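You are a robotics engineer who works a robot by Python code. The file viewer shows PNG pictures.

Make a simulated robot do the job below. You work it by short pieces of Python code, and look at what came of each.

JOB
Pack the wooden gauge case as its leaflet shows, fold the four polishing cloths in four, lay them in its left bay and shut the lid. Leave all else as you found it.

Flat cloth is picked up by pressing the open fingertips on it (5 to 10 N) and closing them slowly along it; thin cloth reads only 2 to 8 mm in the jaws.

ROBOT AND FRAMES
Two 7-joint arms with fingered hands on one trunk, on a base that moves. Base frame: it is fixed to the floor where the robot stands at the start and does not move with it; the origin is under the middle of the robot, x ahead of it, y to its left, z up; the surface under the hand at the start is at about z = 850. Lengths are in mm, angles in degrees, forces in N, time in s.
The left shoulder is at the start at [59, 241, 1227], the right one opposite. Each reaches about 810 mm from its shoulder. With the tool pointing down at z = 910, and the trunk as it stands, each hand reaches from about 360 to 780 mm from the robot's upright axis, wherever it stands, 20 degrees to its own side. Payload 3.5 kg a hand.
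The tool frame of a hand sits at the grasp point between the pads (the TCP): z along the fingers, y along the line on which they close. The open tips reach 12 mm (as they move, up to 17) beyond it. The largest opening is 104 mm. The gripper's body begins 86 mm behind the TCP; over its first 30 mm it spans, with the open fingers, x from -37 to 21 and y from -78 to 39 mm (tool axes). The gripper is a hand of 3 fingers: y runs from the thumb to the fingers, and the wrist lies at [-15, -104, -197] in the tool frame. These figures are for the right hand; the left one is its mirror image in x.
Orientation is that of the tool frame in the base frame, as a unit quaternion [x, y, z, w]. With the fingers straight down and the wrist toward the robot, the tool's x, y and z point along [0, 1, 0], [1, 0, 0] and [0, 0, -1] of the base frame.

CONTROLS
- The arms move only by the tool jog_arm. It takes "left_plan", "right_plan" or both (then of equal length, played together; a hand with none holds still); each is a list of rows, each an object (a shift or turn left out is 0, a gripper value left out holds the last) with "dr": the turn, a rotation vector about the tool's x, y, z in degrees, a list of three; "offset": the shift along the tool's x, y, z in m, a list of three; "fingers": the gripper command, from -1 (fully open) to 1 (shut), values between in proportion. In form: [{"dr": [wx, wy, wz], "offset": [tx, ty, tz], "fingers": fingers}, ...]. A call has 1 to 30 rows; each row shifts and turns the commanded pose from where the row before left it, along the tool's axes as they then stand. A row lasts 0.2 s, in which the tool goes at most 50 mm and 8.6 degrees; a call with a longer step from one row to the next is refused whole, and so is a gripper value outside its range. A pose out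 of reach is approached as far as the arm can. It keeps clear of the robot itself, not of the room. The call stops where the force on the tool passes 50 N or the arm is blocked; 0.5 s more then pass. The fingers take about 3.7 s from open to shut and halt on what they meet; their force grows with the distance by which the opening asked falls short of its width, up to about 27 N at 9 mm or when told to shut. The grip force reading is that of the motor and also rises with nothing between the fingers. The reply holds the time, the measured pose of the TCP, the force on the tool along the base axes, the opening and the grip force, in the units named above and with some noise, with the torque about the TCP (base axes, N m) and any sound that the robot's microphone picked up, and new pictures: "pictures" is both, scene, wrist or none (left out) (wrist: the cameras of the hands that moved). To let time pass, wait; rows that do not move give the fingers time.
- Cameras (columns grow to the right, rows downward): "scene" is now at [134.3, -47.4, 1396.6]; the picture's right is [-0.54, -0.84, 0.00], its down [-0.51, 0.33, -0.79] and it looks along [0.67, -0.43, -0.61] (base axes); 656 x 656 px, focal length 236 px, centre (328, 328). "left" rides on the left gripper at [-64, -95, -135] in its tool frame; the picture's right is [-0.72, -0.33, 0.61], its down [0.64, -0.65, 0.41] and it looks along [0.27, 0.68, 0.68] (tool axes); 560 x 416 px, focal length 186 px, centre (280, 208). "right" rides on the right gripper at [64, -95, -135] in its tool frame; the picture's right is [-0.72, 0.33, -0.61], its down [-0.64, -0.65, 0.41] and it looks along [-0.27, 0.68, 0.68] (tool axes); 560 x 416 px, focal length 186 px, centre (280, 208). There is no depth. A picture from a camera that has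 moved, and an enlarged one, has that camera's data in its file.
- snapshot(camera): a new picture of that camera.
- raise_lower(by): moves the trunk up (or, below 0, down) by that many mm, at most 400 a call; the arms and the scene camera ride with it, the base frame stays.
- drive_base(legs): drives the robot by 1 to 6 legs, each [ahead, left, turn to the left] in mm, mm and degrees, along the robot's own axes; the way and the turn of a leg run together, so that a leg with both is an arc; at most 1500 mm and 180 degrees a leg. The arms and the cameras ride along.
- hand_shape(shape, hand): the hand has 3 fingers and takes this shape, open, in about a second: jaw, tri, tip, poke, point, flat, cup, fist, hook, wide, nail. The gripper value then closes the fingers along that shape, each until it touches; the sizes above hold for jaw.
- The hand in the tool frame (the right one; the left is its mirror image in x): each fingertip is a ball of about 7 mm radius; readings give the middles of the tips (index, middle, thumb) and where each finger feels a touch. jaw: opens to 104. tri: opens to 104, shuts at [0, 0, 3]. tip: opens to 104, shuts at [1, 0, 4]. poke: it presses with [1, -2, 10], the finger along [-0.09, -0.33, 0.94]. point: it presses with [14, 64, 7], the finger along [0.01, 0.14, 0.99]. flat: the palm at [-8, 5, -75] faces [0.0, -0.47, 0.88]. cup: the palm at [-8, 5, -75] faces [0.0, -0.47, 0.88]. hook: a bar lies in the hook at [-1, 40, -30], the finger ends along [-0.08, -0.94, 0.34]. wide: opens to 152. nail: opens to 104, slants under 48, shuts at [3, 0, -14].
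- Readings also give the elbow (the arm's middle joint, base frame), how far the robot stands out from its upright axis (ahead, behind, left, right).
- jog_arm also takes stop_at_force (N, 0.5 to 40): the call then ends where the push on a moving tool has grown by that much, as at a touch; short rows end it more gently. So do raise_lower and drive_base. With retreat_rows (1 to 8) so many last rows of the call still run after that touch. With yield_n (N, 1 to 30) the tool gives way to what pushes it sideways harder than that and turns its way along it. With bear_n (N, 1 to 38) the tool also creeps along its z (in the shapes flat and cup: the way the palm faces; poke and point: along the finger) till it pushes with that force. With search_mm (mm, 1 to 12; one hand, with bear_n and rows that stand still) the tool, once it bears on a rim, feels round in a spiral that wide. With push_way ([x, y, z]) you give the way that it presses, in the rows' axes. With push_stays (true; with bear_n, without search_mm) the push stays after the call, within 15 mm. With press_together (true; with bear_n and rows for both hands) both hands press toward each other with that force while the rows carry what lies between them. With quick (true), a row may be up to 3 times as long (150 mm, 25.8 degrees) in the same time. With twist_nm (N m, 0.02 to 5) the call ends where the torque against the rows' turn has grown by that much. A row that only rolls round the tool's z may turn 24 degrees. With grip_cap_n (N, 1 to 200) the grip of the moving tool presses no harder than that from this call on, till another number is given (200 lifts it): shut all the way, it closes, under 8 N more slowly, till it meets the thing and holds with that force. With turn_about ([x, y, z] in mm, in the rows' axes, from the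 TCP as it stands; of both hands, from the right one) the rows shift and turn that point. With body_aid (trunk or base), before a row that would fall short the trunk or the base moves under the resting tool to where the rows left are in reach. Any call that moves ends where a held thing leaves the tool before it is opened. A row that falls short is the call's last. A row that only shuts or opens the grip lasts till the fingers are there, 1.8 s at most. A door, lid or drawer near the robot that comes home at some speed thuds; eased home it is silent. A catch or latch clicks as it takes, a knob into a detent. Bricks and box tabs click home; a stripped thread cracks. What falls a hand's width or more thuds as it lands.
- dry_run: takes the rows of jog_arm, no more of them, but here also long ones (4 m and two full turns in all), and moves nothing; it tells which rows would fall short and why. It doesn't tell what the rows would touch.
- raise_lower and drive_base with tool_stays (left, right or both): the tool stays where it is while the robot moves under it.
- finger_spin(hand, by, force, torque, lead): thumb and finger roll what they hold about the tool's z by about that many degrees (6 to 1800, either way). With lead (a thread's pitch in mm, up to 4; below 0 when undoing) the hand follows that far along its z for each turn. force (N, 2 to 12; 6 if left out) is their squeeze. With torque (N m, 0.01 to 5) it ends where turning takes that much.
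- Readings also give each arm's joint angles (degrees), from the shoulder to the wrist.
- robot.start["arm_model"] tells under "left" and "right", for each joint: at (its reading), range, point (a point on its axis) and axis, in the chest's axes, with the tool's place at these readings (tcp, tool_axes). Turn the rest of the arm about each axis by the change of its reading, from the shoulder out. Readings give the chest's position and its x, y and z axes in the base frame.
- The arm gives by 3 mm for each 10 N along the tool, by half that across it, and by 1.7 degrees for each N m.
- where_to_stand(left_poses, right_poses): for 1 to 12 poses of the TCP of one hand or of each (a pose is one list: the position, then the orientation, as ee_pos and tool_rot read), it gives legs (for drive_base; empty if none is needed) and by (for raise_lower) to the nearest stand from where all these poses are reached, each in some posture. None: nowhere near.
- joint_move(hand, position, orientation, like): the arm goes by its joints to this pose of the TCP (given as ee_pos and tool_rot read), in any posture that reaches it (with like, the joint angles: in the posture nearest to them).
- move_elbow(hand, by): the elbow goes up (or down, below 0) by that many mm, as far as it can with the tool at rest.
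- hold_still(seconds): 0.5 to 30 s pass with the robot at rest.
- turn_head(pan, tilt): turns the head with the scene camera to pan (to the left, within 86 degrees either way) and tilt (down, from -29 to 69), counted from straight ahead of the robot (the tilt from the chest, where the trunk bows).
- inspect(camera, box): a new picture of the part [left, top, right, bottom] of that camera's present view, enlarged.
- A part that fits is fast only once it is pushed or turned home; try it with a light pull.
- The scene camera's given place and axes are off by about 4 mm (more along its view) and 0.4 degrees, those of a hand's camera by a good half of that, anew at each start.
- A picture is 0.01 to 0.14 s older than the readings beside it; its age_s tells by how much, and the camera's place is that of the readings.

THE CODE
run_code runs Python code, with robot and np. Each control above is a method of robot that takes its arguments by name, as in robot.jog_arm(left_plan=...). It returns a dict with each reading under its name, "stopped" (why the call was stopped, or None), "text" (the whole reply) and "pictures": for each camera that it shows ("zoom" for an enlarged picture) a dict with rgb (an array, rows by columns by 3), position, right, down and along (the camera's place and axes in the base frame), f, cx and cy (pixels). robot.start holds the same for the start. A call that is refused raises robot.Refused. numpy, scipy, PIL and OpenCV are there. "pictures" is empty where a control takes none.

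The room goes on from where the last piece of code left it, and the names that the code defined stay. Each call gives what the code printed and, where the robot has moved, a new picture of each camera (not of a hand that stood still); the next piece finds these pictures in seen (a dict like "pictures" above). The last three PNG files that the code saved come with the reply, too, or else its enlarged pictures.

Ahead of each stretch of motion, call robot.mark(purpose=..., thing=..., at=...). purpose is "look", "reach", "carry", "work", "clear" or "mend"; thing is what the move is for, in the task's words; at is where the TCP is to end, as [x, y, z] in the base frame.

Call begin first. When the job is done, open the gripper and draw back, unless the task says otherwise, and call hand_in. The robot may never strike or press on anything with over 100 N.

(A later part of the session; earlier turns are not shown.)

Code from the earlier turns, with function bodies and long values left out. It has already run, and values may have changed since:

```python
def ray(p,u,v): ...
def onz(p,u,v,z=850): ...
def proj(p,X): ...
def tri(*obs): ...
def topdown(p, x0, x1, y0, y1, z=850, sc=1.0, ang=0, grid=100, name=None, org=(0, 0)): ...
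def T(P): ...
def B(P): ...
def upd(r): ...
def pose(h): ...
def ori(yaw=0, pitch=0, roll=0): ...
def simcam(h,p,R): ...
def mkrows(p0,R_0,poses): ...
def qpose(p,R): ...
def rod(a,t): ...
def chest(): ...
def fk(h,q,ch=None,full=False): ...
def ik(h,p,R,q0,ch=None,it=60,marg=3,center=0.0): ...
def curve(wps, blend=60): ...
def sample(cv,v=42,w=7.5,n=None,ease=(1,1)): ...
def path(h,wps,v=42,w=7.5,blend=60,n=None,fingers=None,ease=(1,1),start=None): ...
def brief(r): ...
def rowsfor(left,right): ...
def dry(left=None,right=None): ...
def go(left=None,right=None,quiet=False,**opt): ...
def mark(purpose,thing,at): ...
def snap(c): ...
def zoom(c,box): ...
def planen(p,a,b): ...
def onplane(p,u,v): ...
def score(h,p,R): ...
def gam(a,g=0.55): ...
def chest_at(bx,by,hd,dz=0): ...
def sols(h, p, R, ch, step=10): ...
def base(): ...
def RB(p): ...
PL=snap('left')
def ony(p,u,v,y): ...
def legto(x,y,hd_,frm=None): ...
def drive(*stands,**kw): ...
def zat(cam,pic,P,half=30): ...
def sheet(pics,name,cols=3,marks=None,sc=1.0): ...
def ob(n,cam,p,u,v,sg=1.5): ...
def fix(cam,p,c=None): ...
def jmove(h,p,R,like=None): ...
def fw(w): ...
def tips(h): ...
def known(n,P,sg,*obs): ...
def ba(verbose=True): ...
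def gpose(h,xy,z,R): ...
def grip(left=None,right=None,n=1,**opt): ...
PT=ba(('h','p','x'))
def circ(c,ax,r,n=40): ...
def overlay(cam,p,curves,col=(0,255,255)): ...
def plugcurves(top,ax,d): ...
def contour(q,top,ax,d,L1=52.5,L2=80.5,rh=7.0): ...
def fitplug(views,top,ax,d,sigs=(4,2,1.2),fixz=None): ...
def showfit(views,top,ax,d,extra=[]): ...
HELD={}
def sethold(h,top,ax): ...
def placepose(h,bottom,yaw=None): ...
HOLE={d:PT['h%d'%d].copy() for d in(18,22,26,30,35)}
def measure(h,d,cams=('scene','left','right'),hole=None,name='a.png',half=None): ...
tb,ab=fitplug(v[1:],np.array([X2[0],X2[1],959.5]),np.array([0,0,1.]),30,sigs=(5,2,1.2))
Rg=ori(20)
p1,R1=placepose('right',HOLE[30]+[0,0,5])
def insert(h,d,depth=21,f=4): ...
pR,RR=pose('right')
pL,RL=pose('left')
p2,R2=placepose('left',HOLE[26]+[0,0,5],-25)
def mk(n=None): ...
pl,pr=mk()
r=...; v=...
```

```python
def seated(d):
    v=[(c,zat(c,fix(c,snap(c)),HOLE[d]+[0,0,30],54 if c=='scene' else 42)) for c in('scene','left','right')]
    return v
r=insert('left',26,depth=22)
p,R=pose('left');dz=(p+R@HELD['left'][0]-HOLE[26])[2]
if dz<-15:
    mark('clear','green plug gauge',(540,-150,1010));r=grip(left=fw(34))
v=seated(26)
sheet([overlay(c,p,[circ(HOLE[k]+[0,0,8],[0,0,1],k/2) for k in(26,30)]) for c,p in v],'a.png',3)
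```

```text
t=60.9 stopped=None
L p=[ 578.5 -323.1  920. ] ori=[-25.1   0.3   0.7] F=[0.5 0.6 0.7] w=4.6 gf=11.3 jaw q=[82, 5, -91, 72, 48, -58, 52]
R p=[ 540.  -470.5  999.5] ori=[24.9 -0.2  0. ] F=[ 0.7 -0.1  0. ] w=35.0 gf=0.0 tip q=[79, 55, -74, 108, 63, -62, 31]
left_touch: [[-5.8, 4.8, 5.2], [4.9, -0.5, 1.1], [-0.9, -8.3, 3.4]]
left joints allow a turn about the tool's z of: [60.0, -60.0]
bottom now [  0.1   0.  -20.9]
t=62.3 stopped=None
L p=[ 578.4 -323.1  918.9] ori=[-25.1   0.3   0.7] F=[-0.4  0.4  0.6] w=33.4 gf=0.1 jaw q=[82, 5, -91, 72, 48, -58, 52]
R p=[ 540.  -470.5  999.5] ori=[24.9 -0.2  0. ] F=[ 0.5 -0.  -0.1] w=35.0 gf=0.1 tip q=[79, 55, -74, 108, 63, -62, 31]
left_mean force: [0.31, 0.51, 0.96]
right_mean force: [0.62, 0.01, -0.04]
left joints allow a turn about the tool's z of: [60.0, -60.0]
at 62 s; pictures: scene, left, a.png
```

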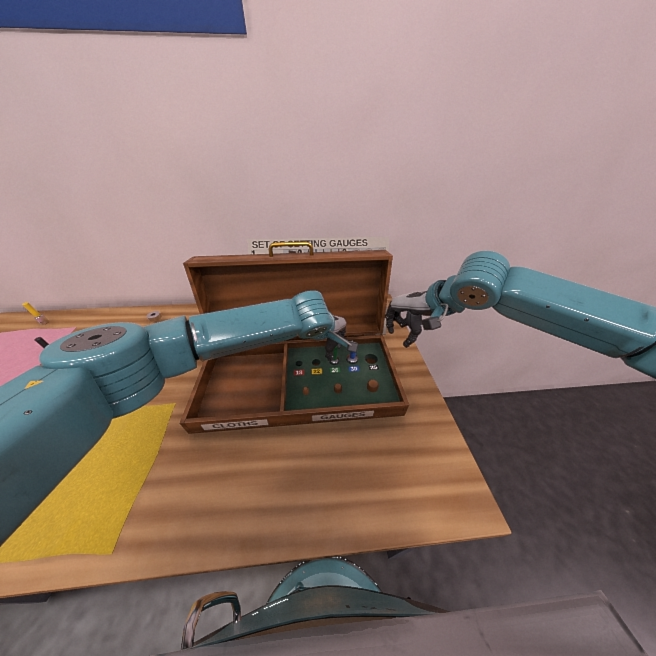

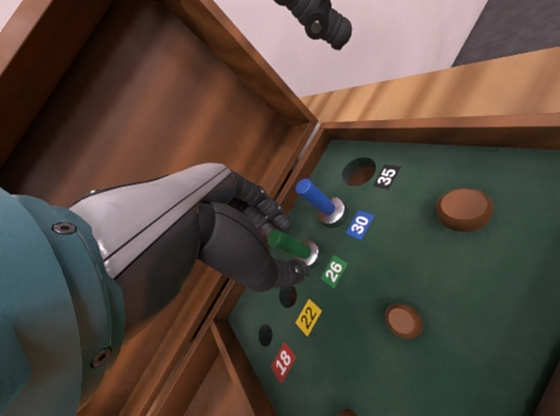

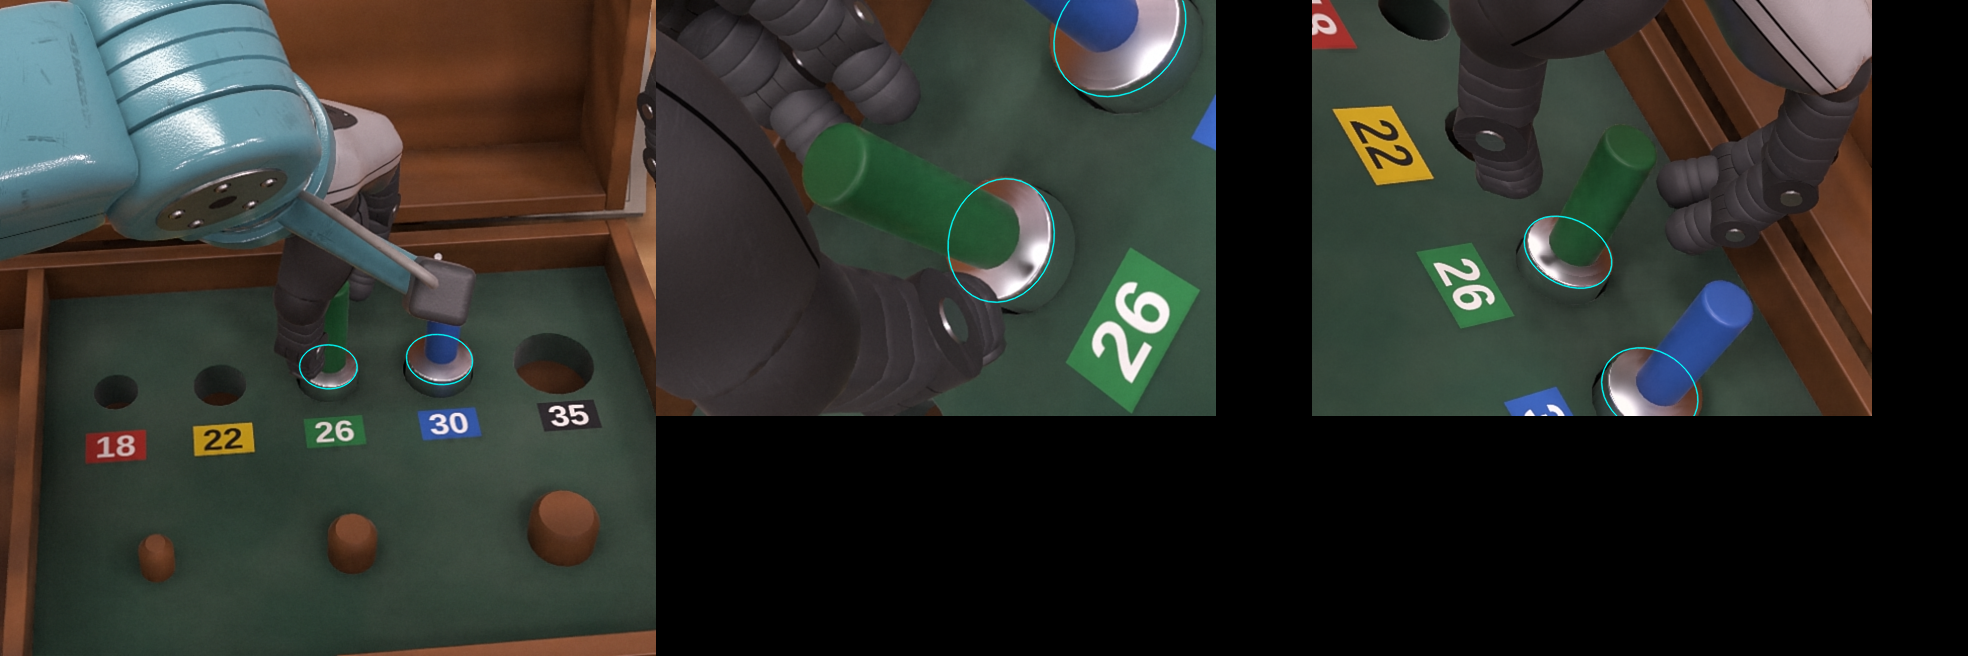

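```python
S4=fix('scene',snap('scene'));bx,by,hd=base();print(T(S4['position'])-[bx,by,0])
for uv in[(325,557),(268,592),(383,590),(325,586),(215,592),(400,597),(600,592)]:
    print(uv,[np.round(T(onz(S4,*uv,z))-[bx,by,0]).tolist() for z in(100,200,850,1000,1250)])
print('edge',T(onz(S4,510,533)),T(onz(S4,300,561)),T(onz(S4,50,591)))
ZT=zoom('scene',[160,520,460,656])
PLf=fix('left',PL);print(T(onz(PLf,345,21)),T(onz(PLf,555,310)))
for uv in[(400,56),(383,0),(393,42),(415,66),(440,73)]:
    o,d=ray(PLf,*uv);o=o-np.array([-4.9,-1.2,0]);n=np.array([-d[1],d[0]]);n/=np.linalg.norm(n);print(uv,'support',o[:2]@n,'az',np.degrees(np.arctan2(n[1],n[0])),[np.round(o+d*(y-o[1])/d[1]).tolist() for y in(-170,-130,-90)])
```

```text
[ 150.5   -9.1 1382.1]
(325, 557) [[242.0, -11.0, 100.0], [234.0, -11.0, 200.0], [188.0, -10.0, 850.0], [178.0, -10.0, 1000.0], [160.0, -9.0, 1250.0]]
(268, 592) [[168.0, 201.0, 100.0], [166.0, 185.0, 200.0], [158.0, 78.0, 850.0], [156.0, 54.0, 1000.0], [152.0, 13.0, 1250.0]]
(383, 590) [[138.0, -215.0, 100.0], [139.0, -199.0, 200.0], [145.0, -94.0, 850.0], [147.0, -70.0, 1000.0], [149.0, -30.0, 1250.0]]
(325, 586) [[165.0, -5.0, 100.0], [164.0, -5.0, 200.0], [157.0, -7.0, 850.0], [155.0, -8.0, 1000.0], [152.0, -9.0, 1250.0]]
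(215, 592) [[183.0, 392.0, 100.0], [181.0, 361.0, 200.0], [164.0, 157.0, 850.0], [160.0, 110.0, 1000.0], [154.0, 32.0, 1250.0]]
(400, 597) [[116.0, -271.0, 100.0], [119.0, -251.0, 200.0], [136.0, -118.0, 850.0], [140.0, -87.0, 1000.0], [147.0, -36.0, 1250.0]]
(600, 592) [[68.0, -1000.0, 100.0], [75.0, -922.0, 200.0], [116.0, -420.0, 850.0], [126.0, -304.0, 1000.0], [142.0, -111.0, 1250.0]]
edge [ 196.6 -589.8  850. ] [ 191.8 -230.2  850. ] [190.4 143.3 850. ]
[ 196.9 -583.2  850. ] [204. 427. 850.]
(400, 56) support 185.568063889471 az -35.62110040793866 [[106.0, -170.0, 865.0], [135.0, -130.0, 894.0], [164.0, -90.0, 923.0]]
(383, 0) support 194.13068812495447 az -34.62537780018601 [[119.0, -170.0, 994.0], [146.0, -130.0, 1012.0], [174.0, -90.0, 1030.0]]
(393, 42) support 192.34714077845408 az -34.833334601384834 [[116.0, -170.0, 907.0], [144.0, -130.0, 933.0], [172.0, -90.0, 958.0]]
(415, 66) support 163.13430473770075 az -38.200299624254285 [[74.0, -170.0, 808.0], [105.0, -130.0, 842.0], [137.0, -90.0, 876.0]]
(440, 73) support 121.34896675375022 az -42.91005735262068 [[8.0, -170.0, 725.0], [45.0, -130.0, 766.0], [82.0, -90.0, 808.0]]
at 62 s; pictures: 196_zoom.png
```

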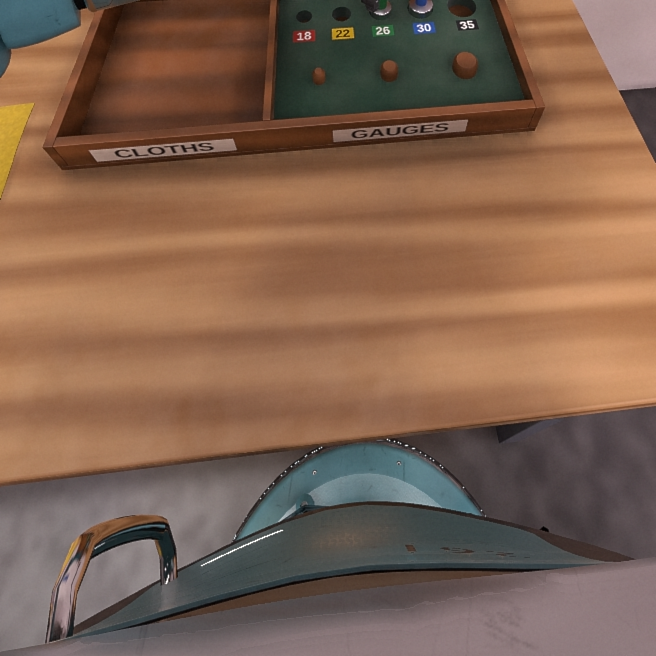

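```python
pL,RL=pose('left')
r=go(left=path('left',[(pL+[0,0,75],RL),(RB((540,130,1015)),ori(-10))],blend=35))
r=upd(robot.hand_shape(shape='tip',hand='left'))
mark('reach','black plug gauge',(674,474,914))
r=drive((-12,520,0))
Pk=PT['black'].copy();Rk=ori(18)
pr=path('right',[((*(Pk[:2]+[-15,-10]),1000),Rk),((*Pk[:2],958),Rk)],blend=30,v=36)
pl=path('left',[(pose('left')[0],None)],n=10,fingers=fw(36))
if dry(right=pr): r=go(right=pr)
def locate(k,d,cams,name='a.png'):
    top=np.array([*PT[k][:2],932.5])
    views=[(c,zat(c,fix(c,snap(c)),top-[0,0,40],54 if c=='scene' else 42)) for c in cams]
    t,a=fitplug(views,top,np.array([0,0,1.]),d,sigs=(6,3,1.2),fixz=932.5);print(k,t,np.degrees(a[:2]),'mid',t-a*41)
    sheet(showfit(views,t,a,d),name,len(views));return t,a
tk,ak=locate('black',35,('scene','left','right'))
```

```text
t=64.5 stopped=None
L p=[ 543.  -124.8 1015.3] ori=[-10.    0.2  -0.4] F=[ 0.7  0.9 -0.2] w=33.4 gf=0.2 jaw q=[90, 40, -84, 108, 54, -73, 61]
R p=[ 540.  -470.5  999.5] ori=[24.9 -0.2  0. ] F=[1.1 0.3 0.3] w=35.0 gf=0.1 tip q=[79, 55, -74, 108, 63, -62, 31]
left joints allow a turn about the tool's z of: [140.0, -140.0]
t=69.7 stopped=None
L p=[ 525.2  661.1 1015.1] ori=[-10.    0.1  -0.3] F=[0.4 0.6 0.5] w=97.7 gf=0.0 tip q=[90, 40, -84, 108, 54, -73, 61]
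R p=[522.4 316.4 999.3] ori=[25.  -0.2  0. ] F=[ 0.5  0.2 -0.1] w=35.0 gf=0.1 tip q=[79, 55, -74, 108, 63, -62, 31]
base [-13.8 525.1   0.7]
9 rows: every row is in reach
t=72.1 stopped=None
L p=[ 525.1  662.4 1015.1] ori=[-10.    0.   -0.4] F=[0.8 0.6 0.2] w=97.7 gf=0.0 tip q=[90, 40, -84, 108, 54, -73, 61]
R p=[673.4 474.8 958. ] ori=[17.9  0.  -0.2] F=[ 0.6 -0.4  0.4] w=35.0 gf=0.1 tip q=[82, 8, -75, 48, 56, -56, 26]
right joints allow a turn about the tool's z of: [50.0, -20.0]
black [673.6 474.1 933. ] [-0.8  0.4] mid [674.1 473.9 892. ]
at 73 s; pictures: scene, right, left, a.png
```

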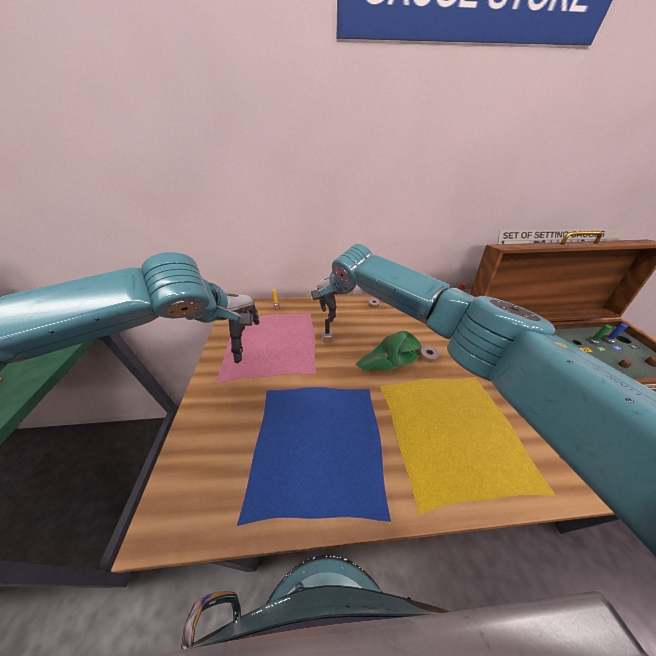

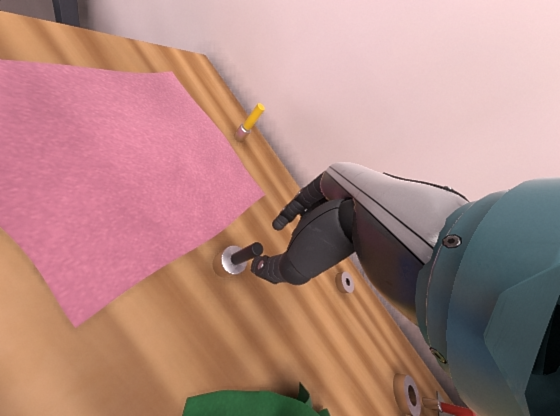

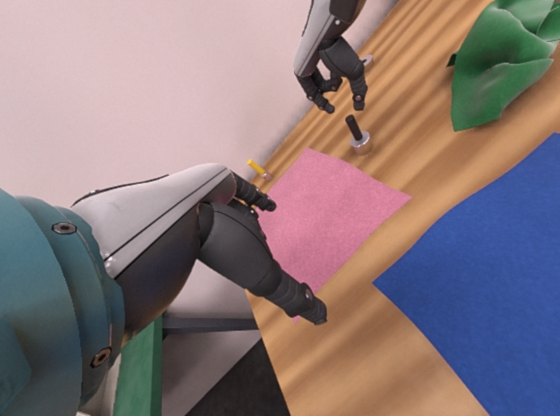

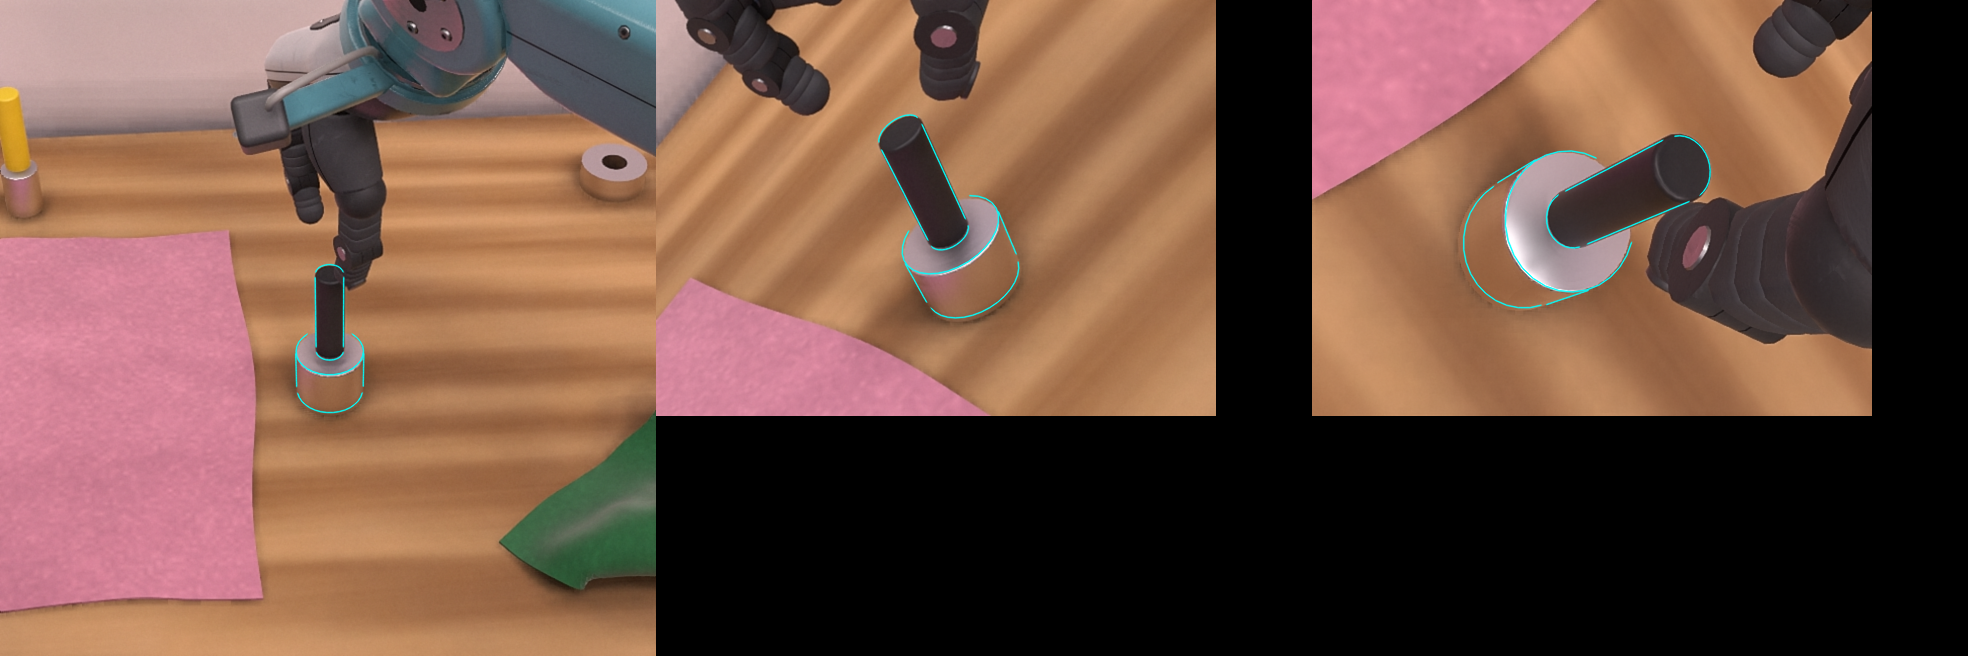

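```python
def pinch(h,t,a,R,z=912,cap=12):
    c=t-a*((t[2]-z)/a[2]);pg=c-R@[0.4 if h=='right' else -0.4,-1.5,0]
    r=go(**{h:path(h,[(pg,R)],v=18,fingers=fw(26))},quiet=True)
    r=grip(**{h:1},n=3,grip_cap_n=cap);print(r[h+'_fingertips']);sethold(h,t,np.array([0,0,1.]))
pinch('right',tk,ak,Rk)
pR,RR=pose('right')
mark('carry','black plug gauge',(579,-429,920))
r=go(right=path('right',[(pR+[0,0,100],RR),(RB((540,-160,1015)),ori(20))],blend=45,v=34));print(r['right_fingertips'])
v=measure('right',35)
```

```text
t=77.9 stopped=None
L p=[ 525.3  662.4 1015. ] ori=[-10.    0.   -0.4] F=[0.9 0.8 0.2] w=97.7 gf=0.0 tip q=[90, 40, -84, 108, 54, -73, 61]
R p=[676.3 474.2 912.3] ori=[17.9  0.1 -0.2] F=[0.5 0.3 0.5] w=8.7 gf=5.6 tip q=[80, 5, -78, 41, 57, -50, 24]
left_mean force: [1.0, 0.52, 0.15]
right_mean force: [0.35, -0.14, 0.59]
right_touch: [[2.1, 3.6, 3.8], -, [0.8, -10.6, 2.7]]
right joints allow a turn about the tool's z of: [40.0, -20.0]
[[1.6, 9.1, 4.0], [-7.7, -2.6, -56.4], [0.2, -17.0, 2.6]]
right top [673.6 474.1 933. ] tilt deg [0. 0.] bottom in tool [ 1.1 -2.6 61.8] axis in tool [  -0.4    0.2 -100. ]
t=80.4 stopped=None
L p=[ 525.2  662.4 1014.9] ori=[-10.    0.   -0.4] F=[0.3 0.6 0.8] w=97.7 gf=0.1 tip q=[89, 40, -84, 108, 54, -73, 61]
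R p=[ 527.9  370.7 1015.3] ori=[20.2  0.2  0.3] F=[ 0.9  0.2 -2.5] w=8.7 gf=11.9 tip q=[82, 46, -74, 108, 57, -70, 44]
right_touch: [[3.0, 3.9, 4.5], -, [1.4, -11.3, 2.4]]
right joints allow a turn about the tool's z of: [160.0, -130.0]
[[2.6, 7.7, 3.9], [-7.8, -2.0, -57.6], [0.1, -16.6, 2.7]]
right top [ 527.9  372.4 1034.3] tilt deg [3.5 0.2] bottom in tool [ 2.7 -4.4 63.3] axis in tool [ -1.3   6.1 -99.8]
bottom [522.9 372.1 952. ]
at 81 s; pictures: scene, right, a.png
```

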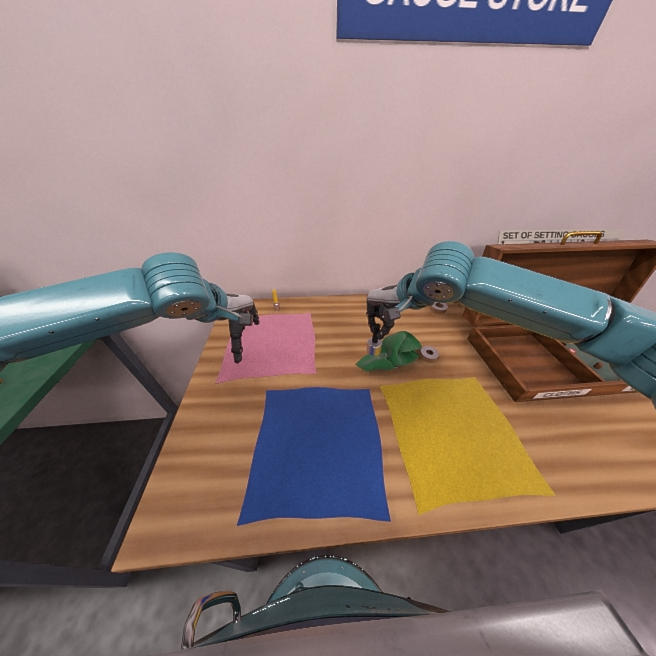

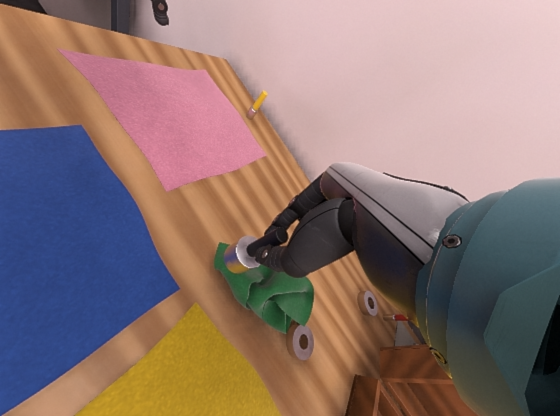

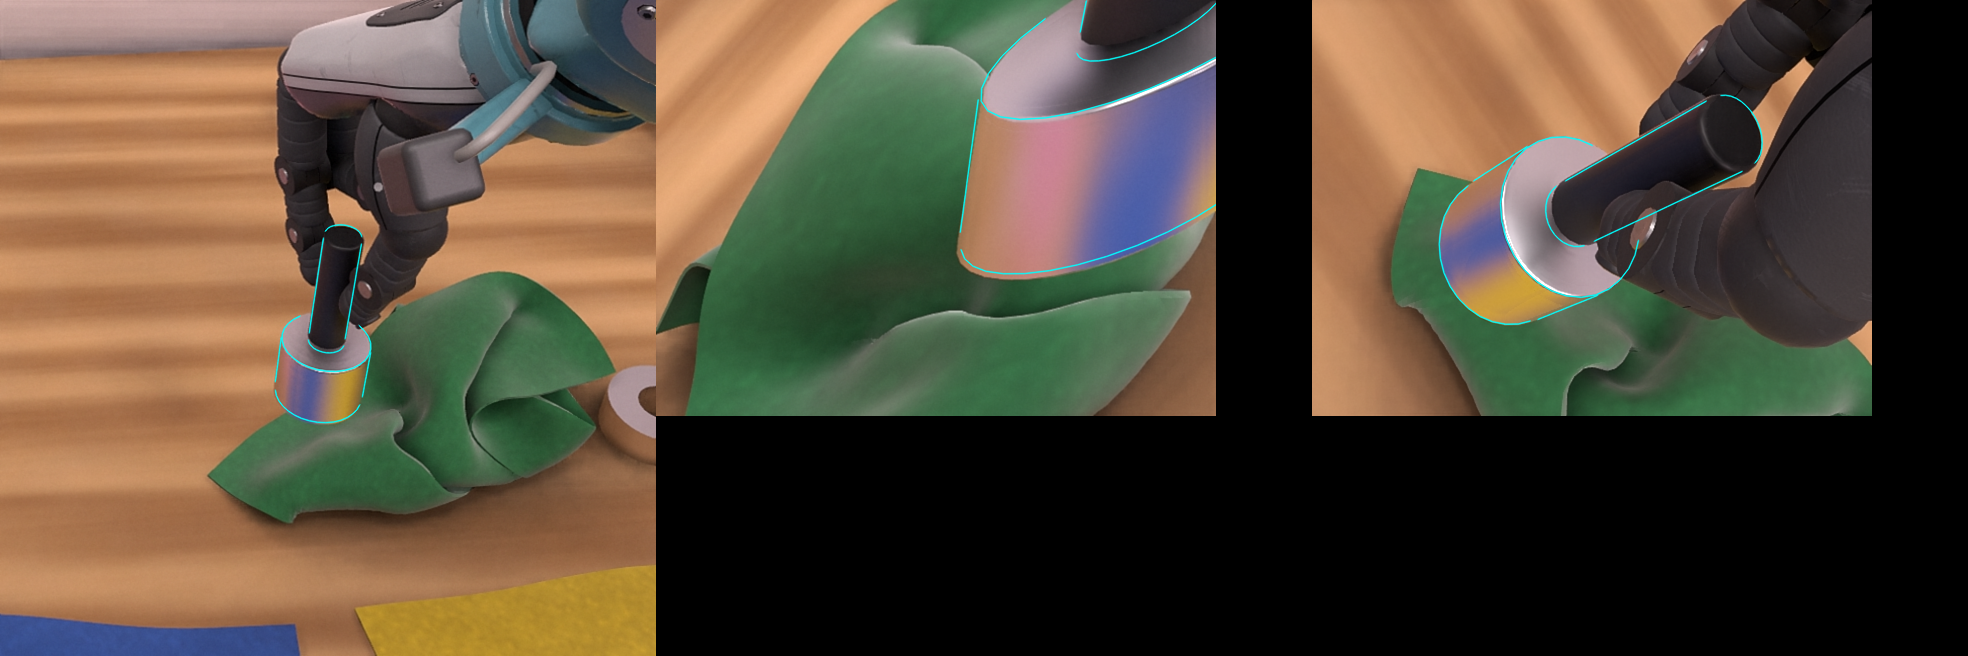

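```python
mark('reach','yellow plug gauge',(849,646,912))
bx,by,_=base();r=drive((bx,by,-45))
Py=PT['yellow'].copy();Ry=ori(-15)
pl=path('left',[((*(Py[:2]+[-25,-20]),1000),Ry),((*Py[:2],958),Ry)],blend=35,v=45,fingers=fw(34))
if dry(left=pl+[[np.r_[Py[:2],912],Ry]]):
    r=go(left=pl);print(r['left_fingertips'],r['right_fingertips'])
    ty,ay=locate('yellow',22,('scene','left'))
```

```text
t=83.5 stopped=None
L p=[ 460.4  233.8 1014.9] ori=[-55.9   0.1  -0.4] F=[ 1.1 -0.1  0.1] w=97.7 gf=0.1 tip q=[89, 40, -84, 108, 54, -73, 61]
R p=[ 253.   29. 1015.] ori=[-25.7  -0.    0.3] F=[ 0.5 -0.4 -2.3] w=8.0 gf=11.3 tip q=[82, 45, -74, 108, 57, -70, 44]
right_touch: [[4.4, 3.8, 3.9], -, [2.6, -11.0, 2.6]]
base [-15.1 524.6 -45.4]
16 rows: every row is in reach
t=87.2 stopped=None
L p=[847.7 646.1 958.1] ori=[-14.9   0.1  -0.1] F=[0.4 0.5 0.7] w=30.8 gf=0.1 tip q=[79, 70, -80, 46, 85, -45, 8]
R p=[ 252.7   28.8 1015.2] ori=[-25.7  -0.    0.3] F=[ 0.2 -0.3 -2.1] w=8.7 gf=12.0 tip q=[82, 45, -74, 108, 57, -70, 44]
right_touch: [[3.2, 3.8, 3.6], -, [2.0, -9.9, 3.7]]
left joints allow a turn about the tool's z of: [10.0, -60.0]
[[-0.1, 23.4, 4.1], [8.8, -3.2, -46.8], [0.3, -24.6, 3.3]] [[1.3, 7.6, 3.9], [-7.8, -2.0, -57.6], [1.0, -16.1, 3.2]]
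yellow [849.3 646.8 932.5] [0.5 0. ] mid [848.9 646.7 891.5]
at 87 s; pictures: scene, right, left, a.png
```

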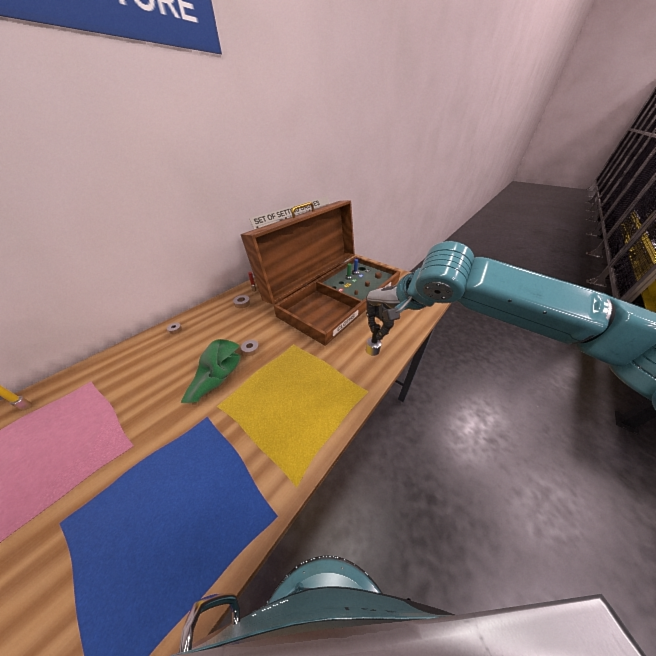

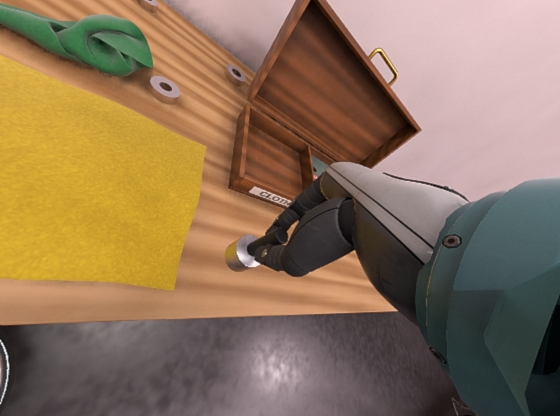

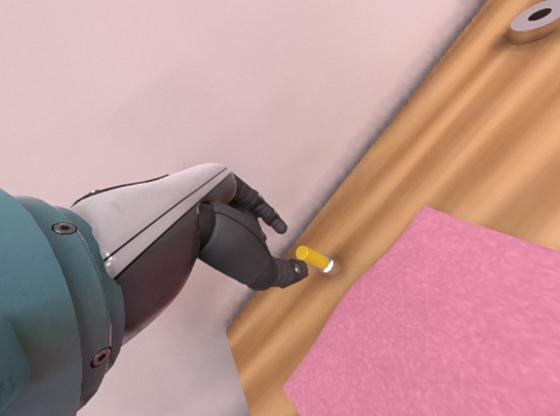

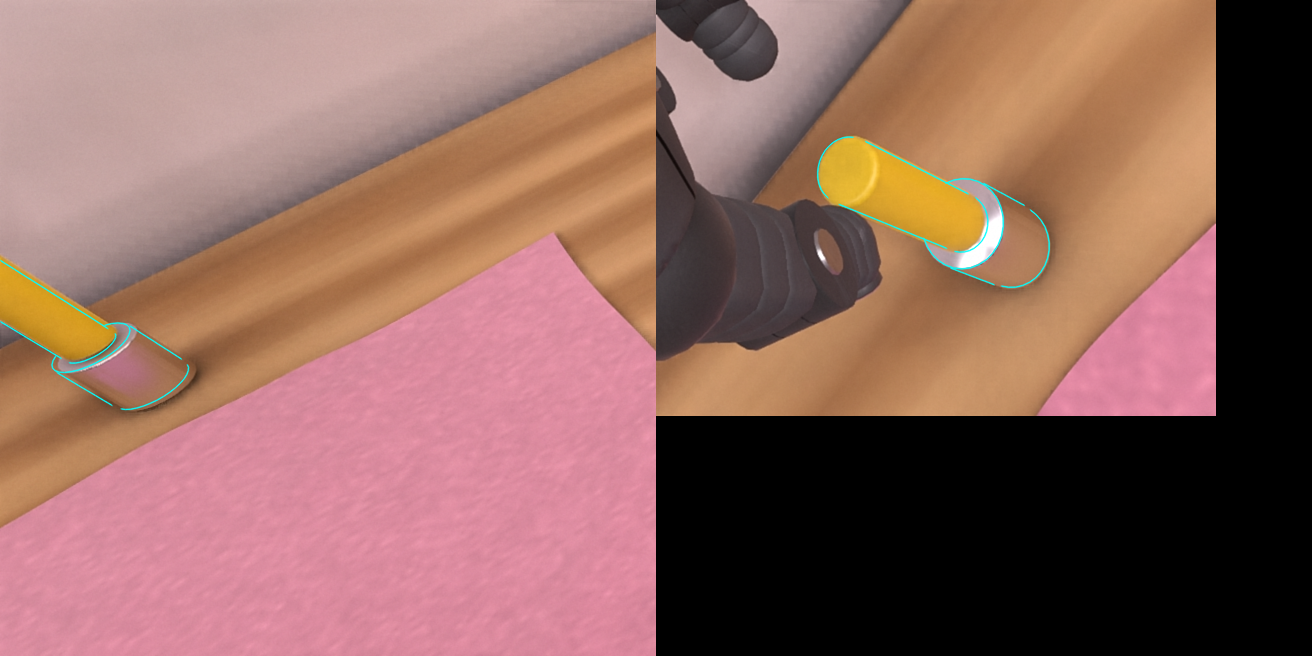

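```python
pinch('left',ty,ay,Ry,cap=9)
pL,RL=pose('left');hd=base()[2]
mark('carry','yellow and black plug gauges',(578,-275,920))
r=go(left=path('left',[(pL+[-5,0,105],RL),(RB((545,90,1015)),ori(hd-25))],blend=50,v=42));print(r['left_fingertips'],r['right_fingertips'])
if not r['stopped'] and r['left_grip_width']>5 and r['right_grip_width']>5:
    bx,by,_=base();r=drive((bx,by,0),(0,-265,0));print(r['left_fingertips'],r['right_fingertips'])
    v=measure('right',35);v=measure('left',22,name='b.png')
```

```text
t=90.2 stopped=None
L p=[850.7 646.3 911.4] ori=[-14.9   0.2   0.2] F=[0.6 0.2 0.4] w=8.4 gf=9.1 tip q=[72, 66, -78, 38, 90, -39, 3]
R p=[ 252.8   28.8 1015.1] ori=[-25.7  -0.    0.3] F=[ 0.3 -0.1 -2.4] w=9.9 gf=12.2 tip q=[82, 45, -74, 108, 57, -70, 44]
left_mean force: [0.43, -0.12, 0.21]
left_touch: [[-1.0, 5.4, 3.4], -, [-0.1, -8.5, 3.4]]
right_mean force: [0.17, -0.47, -2.38]
right_touch: [[3.1, 4.9, 4.3], -, [1.4, -9.2, 3.2]]
left joints allow a turn about the tool's z of: [0.0, -60.0]
[[-1.1, 11.4, 3.7], [8.8, -2.0, -54.5], [0.1, -14.4, 3.4]]
left top [849.3 646.8 932.5] tilt deg [0. 0.] bottom in tool [-0.  -1.8 61.4] axis in tool [   0.3    0.4 -100. ]
t=94.5 stopped=None
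L p=[ 429.8  201.5 1017.9] ori=[-70.7  -0.2  -0.3] F=[ 1.6  0.4 -1.7] w=8.7 gf=8.8 tip q=[91, 36, -85, 103, 60, -66, 47]
R p=[ 252.9   28.8 1014.9] ori=[-25.7  -0.    0.3] F=[-0.1 -0.3 -2.5] w=9.9 gf=12.0 tip q=[82, 45, -74, 108, 57, -70, 44]
left_touch: [[-0.8, 6.1, 3.4], -, [-0.4, -8.2, 3.2]]
right_touch: [[1.9, 4.3, 4.1], -, [1.1, -9.2, 2.8]]
left joints allow a turn about the tool's z of: [110.0, -140.0]
[[-1.1, 11.4, 3.7], [9.3, -2.8, -58.3], [0.1, -14.4, 3.4]] [[0.8, 9.5, 4.0], [-7.8, -2.0, -57.6], [0.1, -14.2, 2.2]]
t=100.7 stopped=None
L p=[ 541.1 -148.8 1018.2] ori=[-26.3  -0.2  -0.4] F=[ 0.1  0.6 -0.9] w=9.1 gf=8.9 tip q=[91, 36, -85, 103, 60, -66, 47]
R p=[ 535.9 -396.6 1015.1] ori=[18.7 -0.   0.3] F=[ 0.1 -0.4 -2.2] w=9.9 gf=11.9 tip q=[82, 45, -74, 108, 57, -70, 44]
left_touch: [[-0.9, 5.2, 3.5], -, [0.1, -9.0, 3.0]]
right_touch: [[1.8, 4.5, 4.0], -, [1.1, -8.5, 1.6]]
base [  -1.5 -232.7   -0.8]
[[-1.4, 10.0, 4.6], [9.3, -2.8, -58.3], [-1.5, -14.3, 2.9]] [[0.8, 9.5, 4.0], [-7.8, -2.0, -57.6], [0.0, -13.4, 1.8]]
right top [ 536.7 -394.7 1035.3] tilt deg [3.8 1.5] bottom in tool [ 0.9 -4.5 62.1] axis in tool [  1.    7.1 -99.7]
bottom [ 531.2 -396.9  953. ] 
left top [ 542.8 -149.2 1038.3] tilt deg [ 1.9 -0.3] bottom in tool [ 0.1 -0.7 62.4] axis in tool [   0.2    3.  -100. ]
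bottom [ 540.1 -148.7  955.8]
at 101 s; pictures: scene, right, left, a.png, b.png
```

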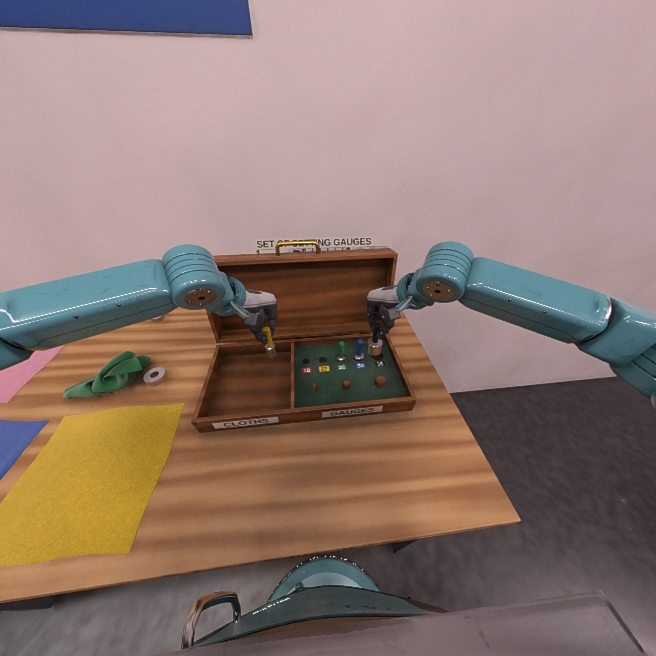

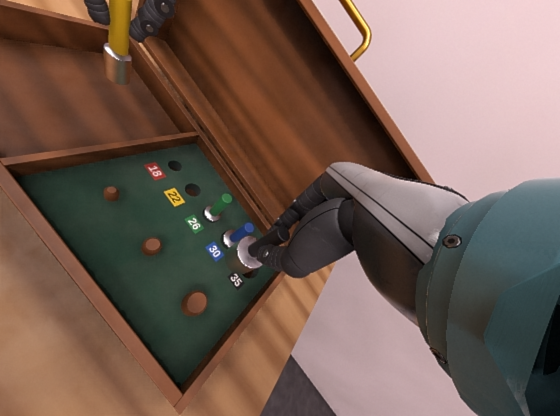

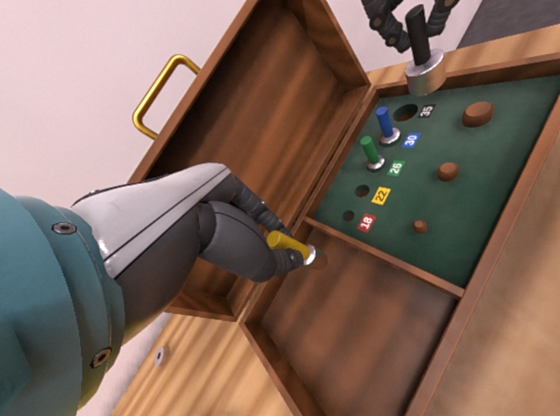

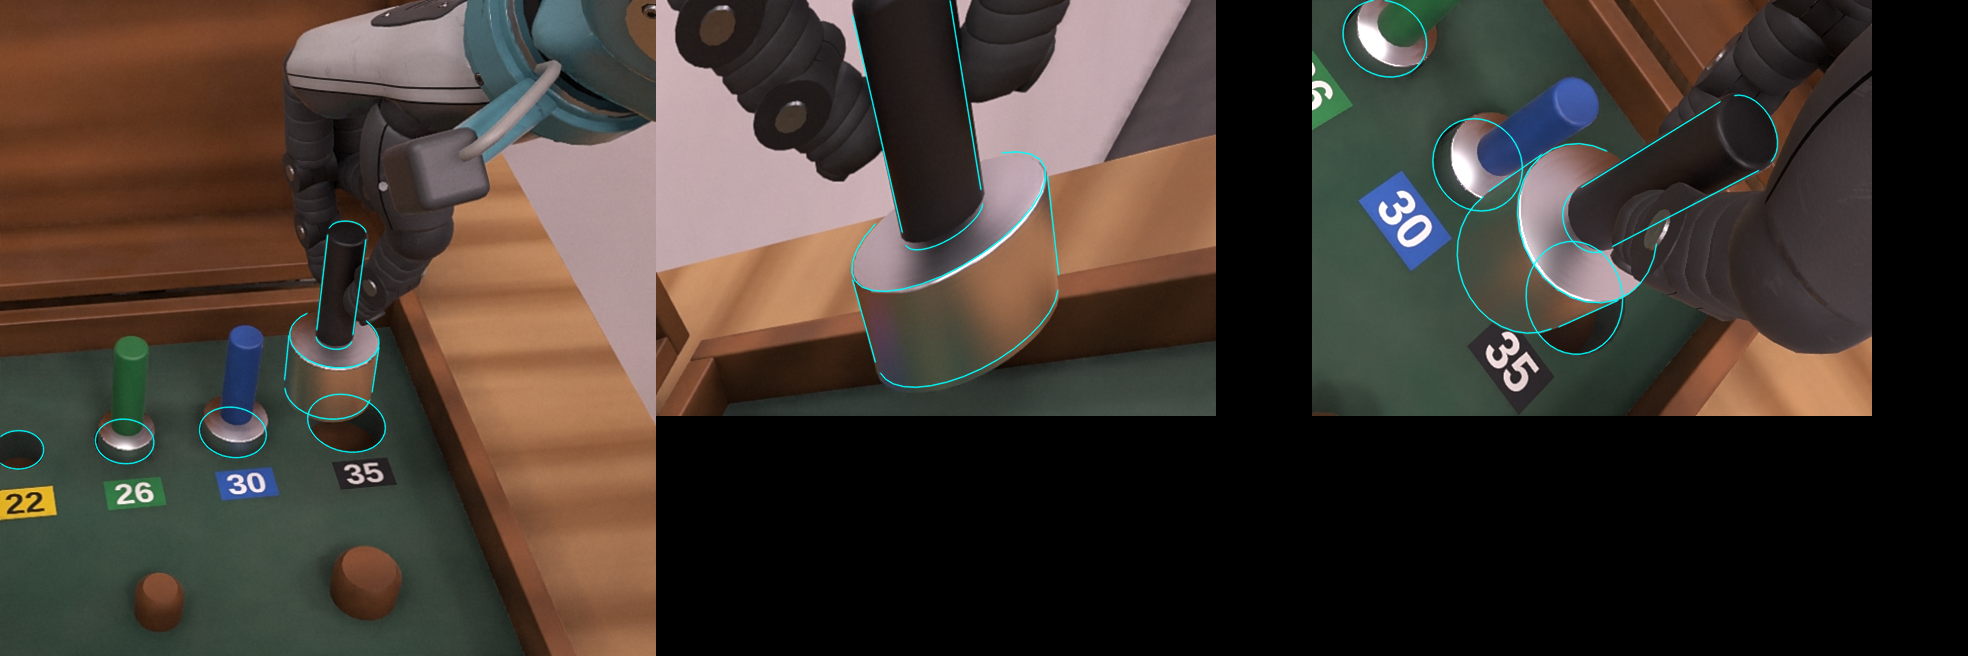

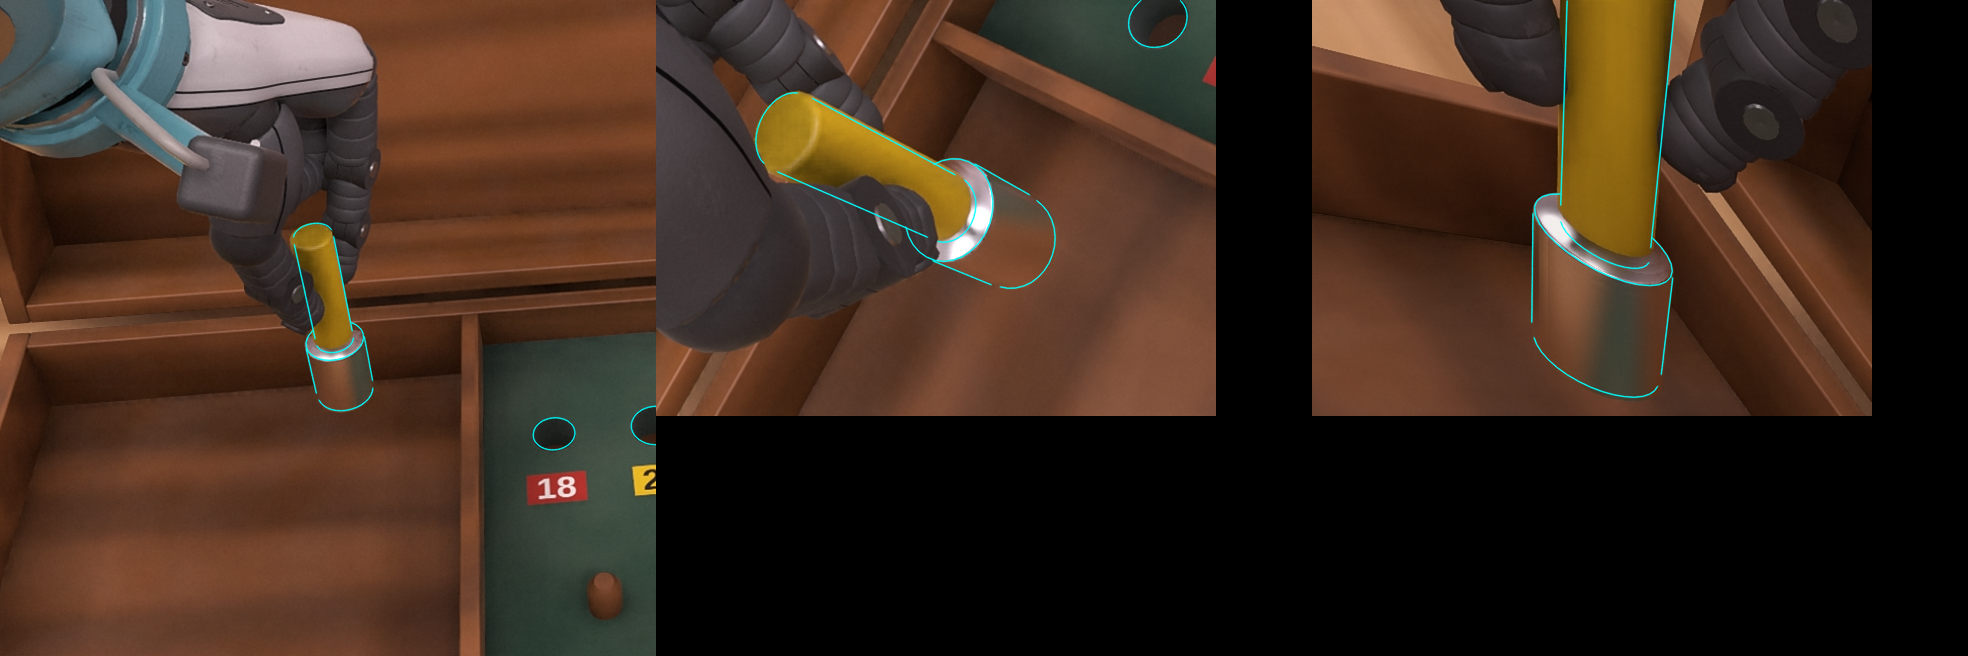

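```python
def hover_insert(h,d,yaw,via=None):
    p1,R1=placepose(h,HOLE[d]+[0,0,5],yaw)
    wps=([] if via is None else via)+[(p1+[0,0,45],R1),(p1,R1)]
    ps=path(h,wps,v=32,blend=25)
    if not dry(**{h:ps}):return None
    mark('carry',{18:'red',22:'yellow',26:'green',30:'blue',35:'black'}[d]+' plug gauge',p1-[0,0,26]);r=go(**{h:ps})
    v=measure(h,d,hole=d,name='b.png');p,R=pose(h);b,a=HELD[h];e=p+R@b-HOLE[d];tilt=np.degrees(np.hypot(*(R@a)[:2]))
    if np.hypot(*e[:2])<2.5 and tilt<3 and 1<e[2]<8:
        r=insert(h,d,depth=22);p,R=pose(h)
        if (p+R@b-HOLE[d])[2]<-17: r=grip(**{h:fw(34)});return True
    return False
ok=hover_insert('right',35,12);print(ok)
v=seated(35);sheet([overlay(c,p,[circ(HOLE[k]+[0,0,8],[0,0,1],k/2) for k in(35,)]) for c,p in v],'a.png',3)
```

```text
5 rows: every row is in reach
t=102.2 stopped=None
L p=[ 541.1 -149.7 1018.3] ori=[-26.3  -0.2  -0.4] F=[ 0.5  0.7 -1. ] w=9.1 gf=9.3 tip q=[91, 36, -85, 103, 60, -66, 47]
R p=[ 579.4 -431.   943.7] ori=[12.   4.   0.3] F=[ 0.4 -0.  -1.9] w=9.9 gf=11.6 tip q=[73, 45, -75, 98, 45, -59, 46]
left_touch: [[-1.1, 5.2, 3.6], -, [0.4, -9.2, 3.0]]
right_touch: [[1.4, 5.0, 4.1], -, [0.5, -8.6, 2.0]]
right joints allow a turn about the tool's z of: [140.0, -100.0]
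right top [ 579.2 -429.8  962.9] tilt deg [ 0.6 -0.1] bottom in tool [ 1.3 -5.1 63.1] axis in tool [ -0.    7.9 -99.7]
bottom [ 578.4 -429.6  880.4] [-0.9 -0.7  3.4]
t=104.1 stopped=None
L p=[ 540.9 -149.6 1018.4] ori=[-26.3  -0.2  -0.4] F=[ 0.1  0.8 -0.9] w=9.9 gf=9.0 tip q=[91, 36, -85, 103, 60, -66, 47]
R p=[ 580.5 -429.8  920.5] ori=[12.   4.2  0.4] F=[ 1.2 -0.6  1.2] w=9.1 gf=12.2 tip q=[70, 44, -76, 96, 43, -56, 47]
left_touch: [[-0.9, 6.5, 3.8], -, [-0.4, -8.8, 3.4]]
right_touch: [[1.8, 5.1, 3.5], -, [1.3, -9.5, 2.9]]
right joints allow a turn about the tool's z of: [130.0, -100.0]
bottom now [  0.5   0.5 -19.8]
t=105.6 stopped=None
L p=[ 540.9 -149.7 1018.3] ori=[-26.3  -0.2  -0.4] F=[ 0.4  0.9 -0.9] w=9.9 gf=8.3 tip q=[91, 36, -85, 103, 60, -66, 47]
R p=[ 580.4 -430.   918.8] ori=[12.   4.   0.3] F=[ 0.5 -0.2  0.7] w=36.9 gf=0.1 tip q=[70, 44, -76, 96, 43, -56, 47]
left_mean force: [0.61, 0.52, -0.99]
left_touch: [[-0.3, 6.3, 4.0], -, [0.0, -8.6, 3.3]]
right_mean force: [0.66, -0.56, 1.1]
right joints allow a turn about the tool's z of: [130.0, -100.0]
True
at 106 s; pictures: scene, right, b.png, a.png
```

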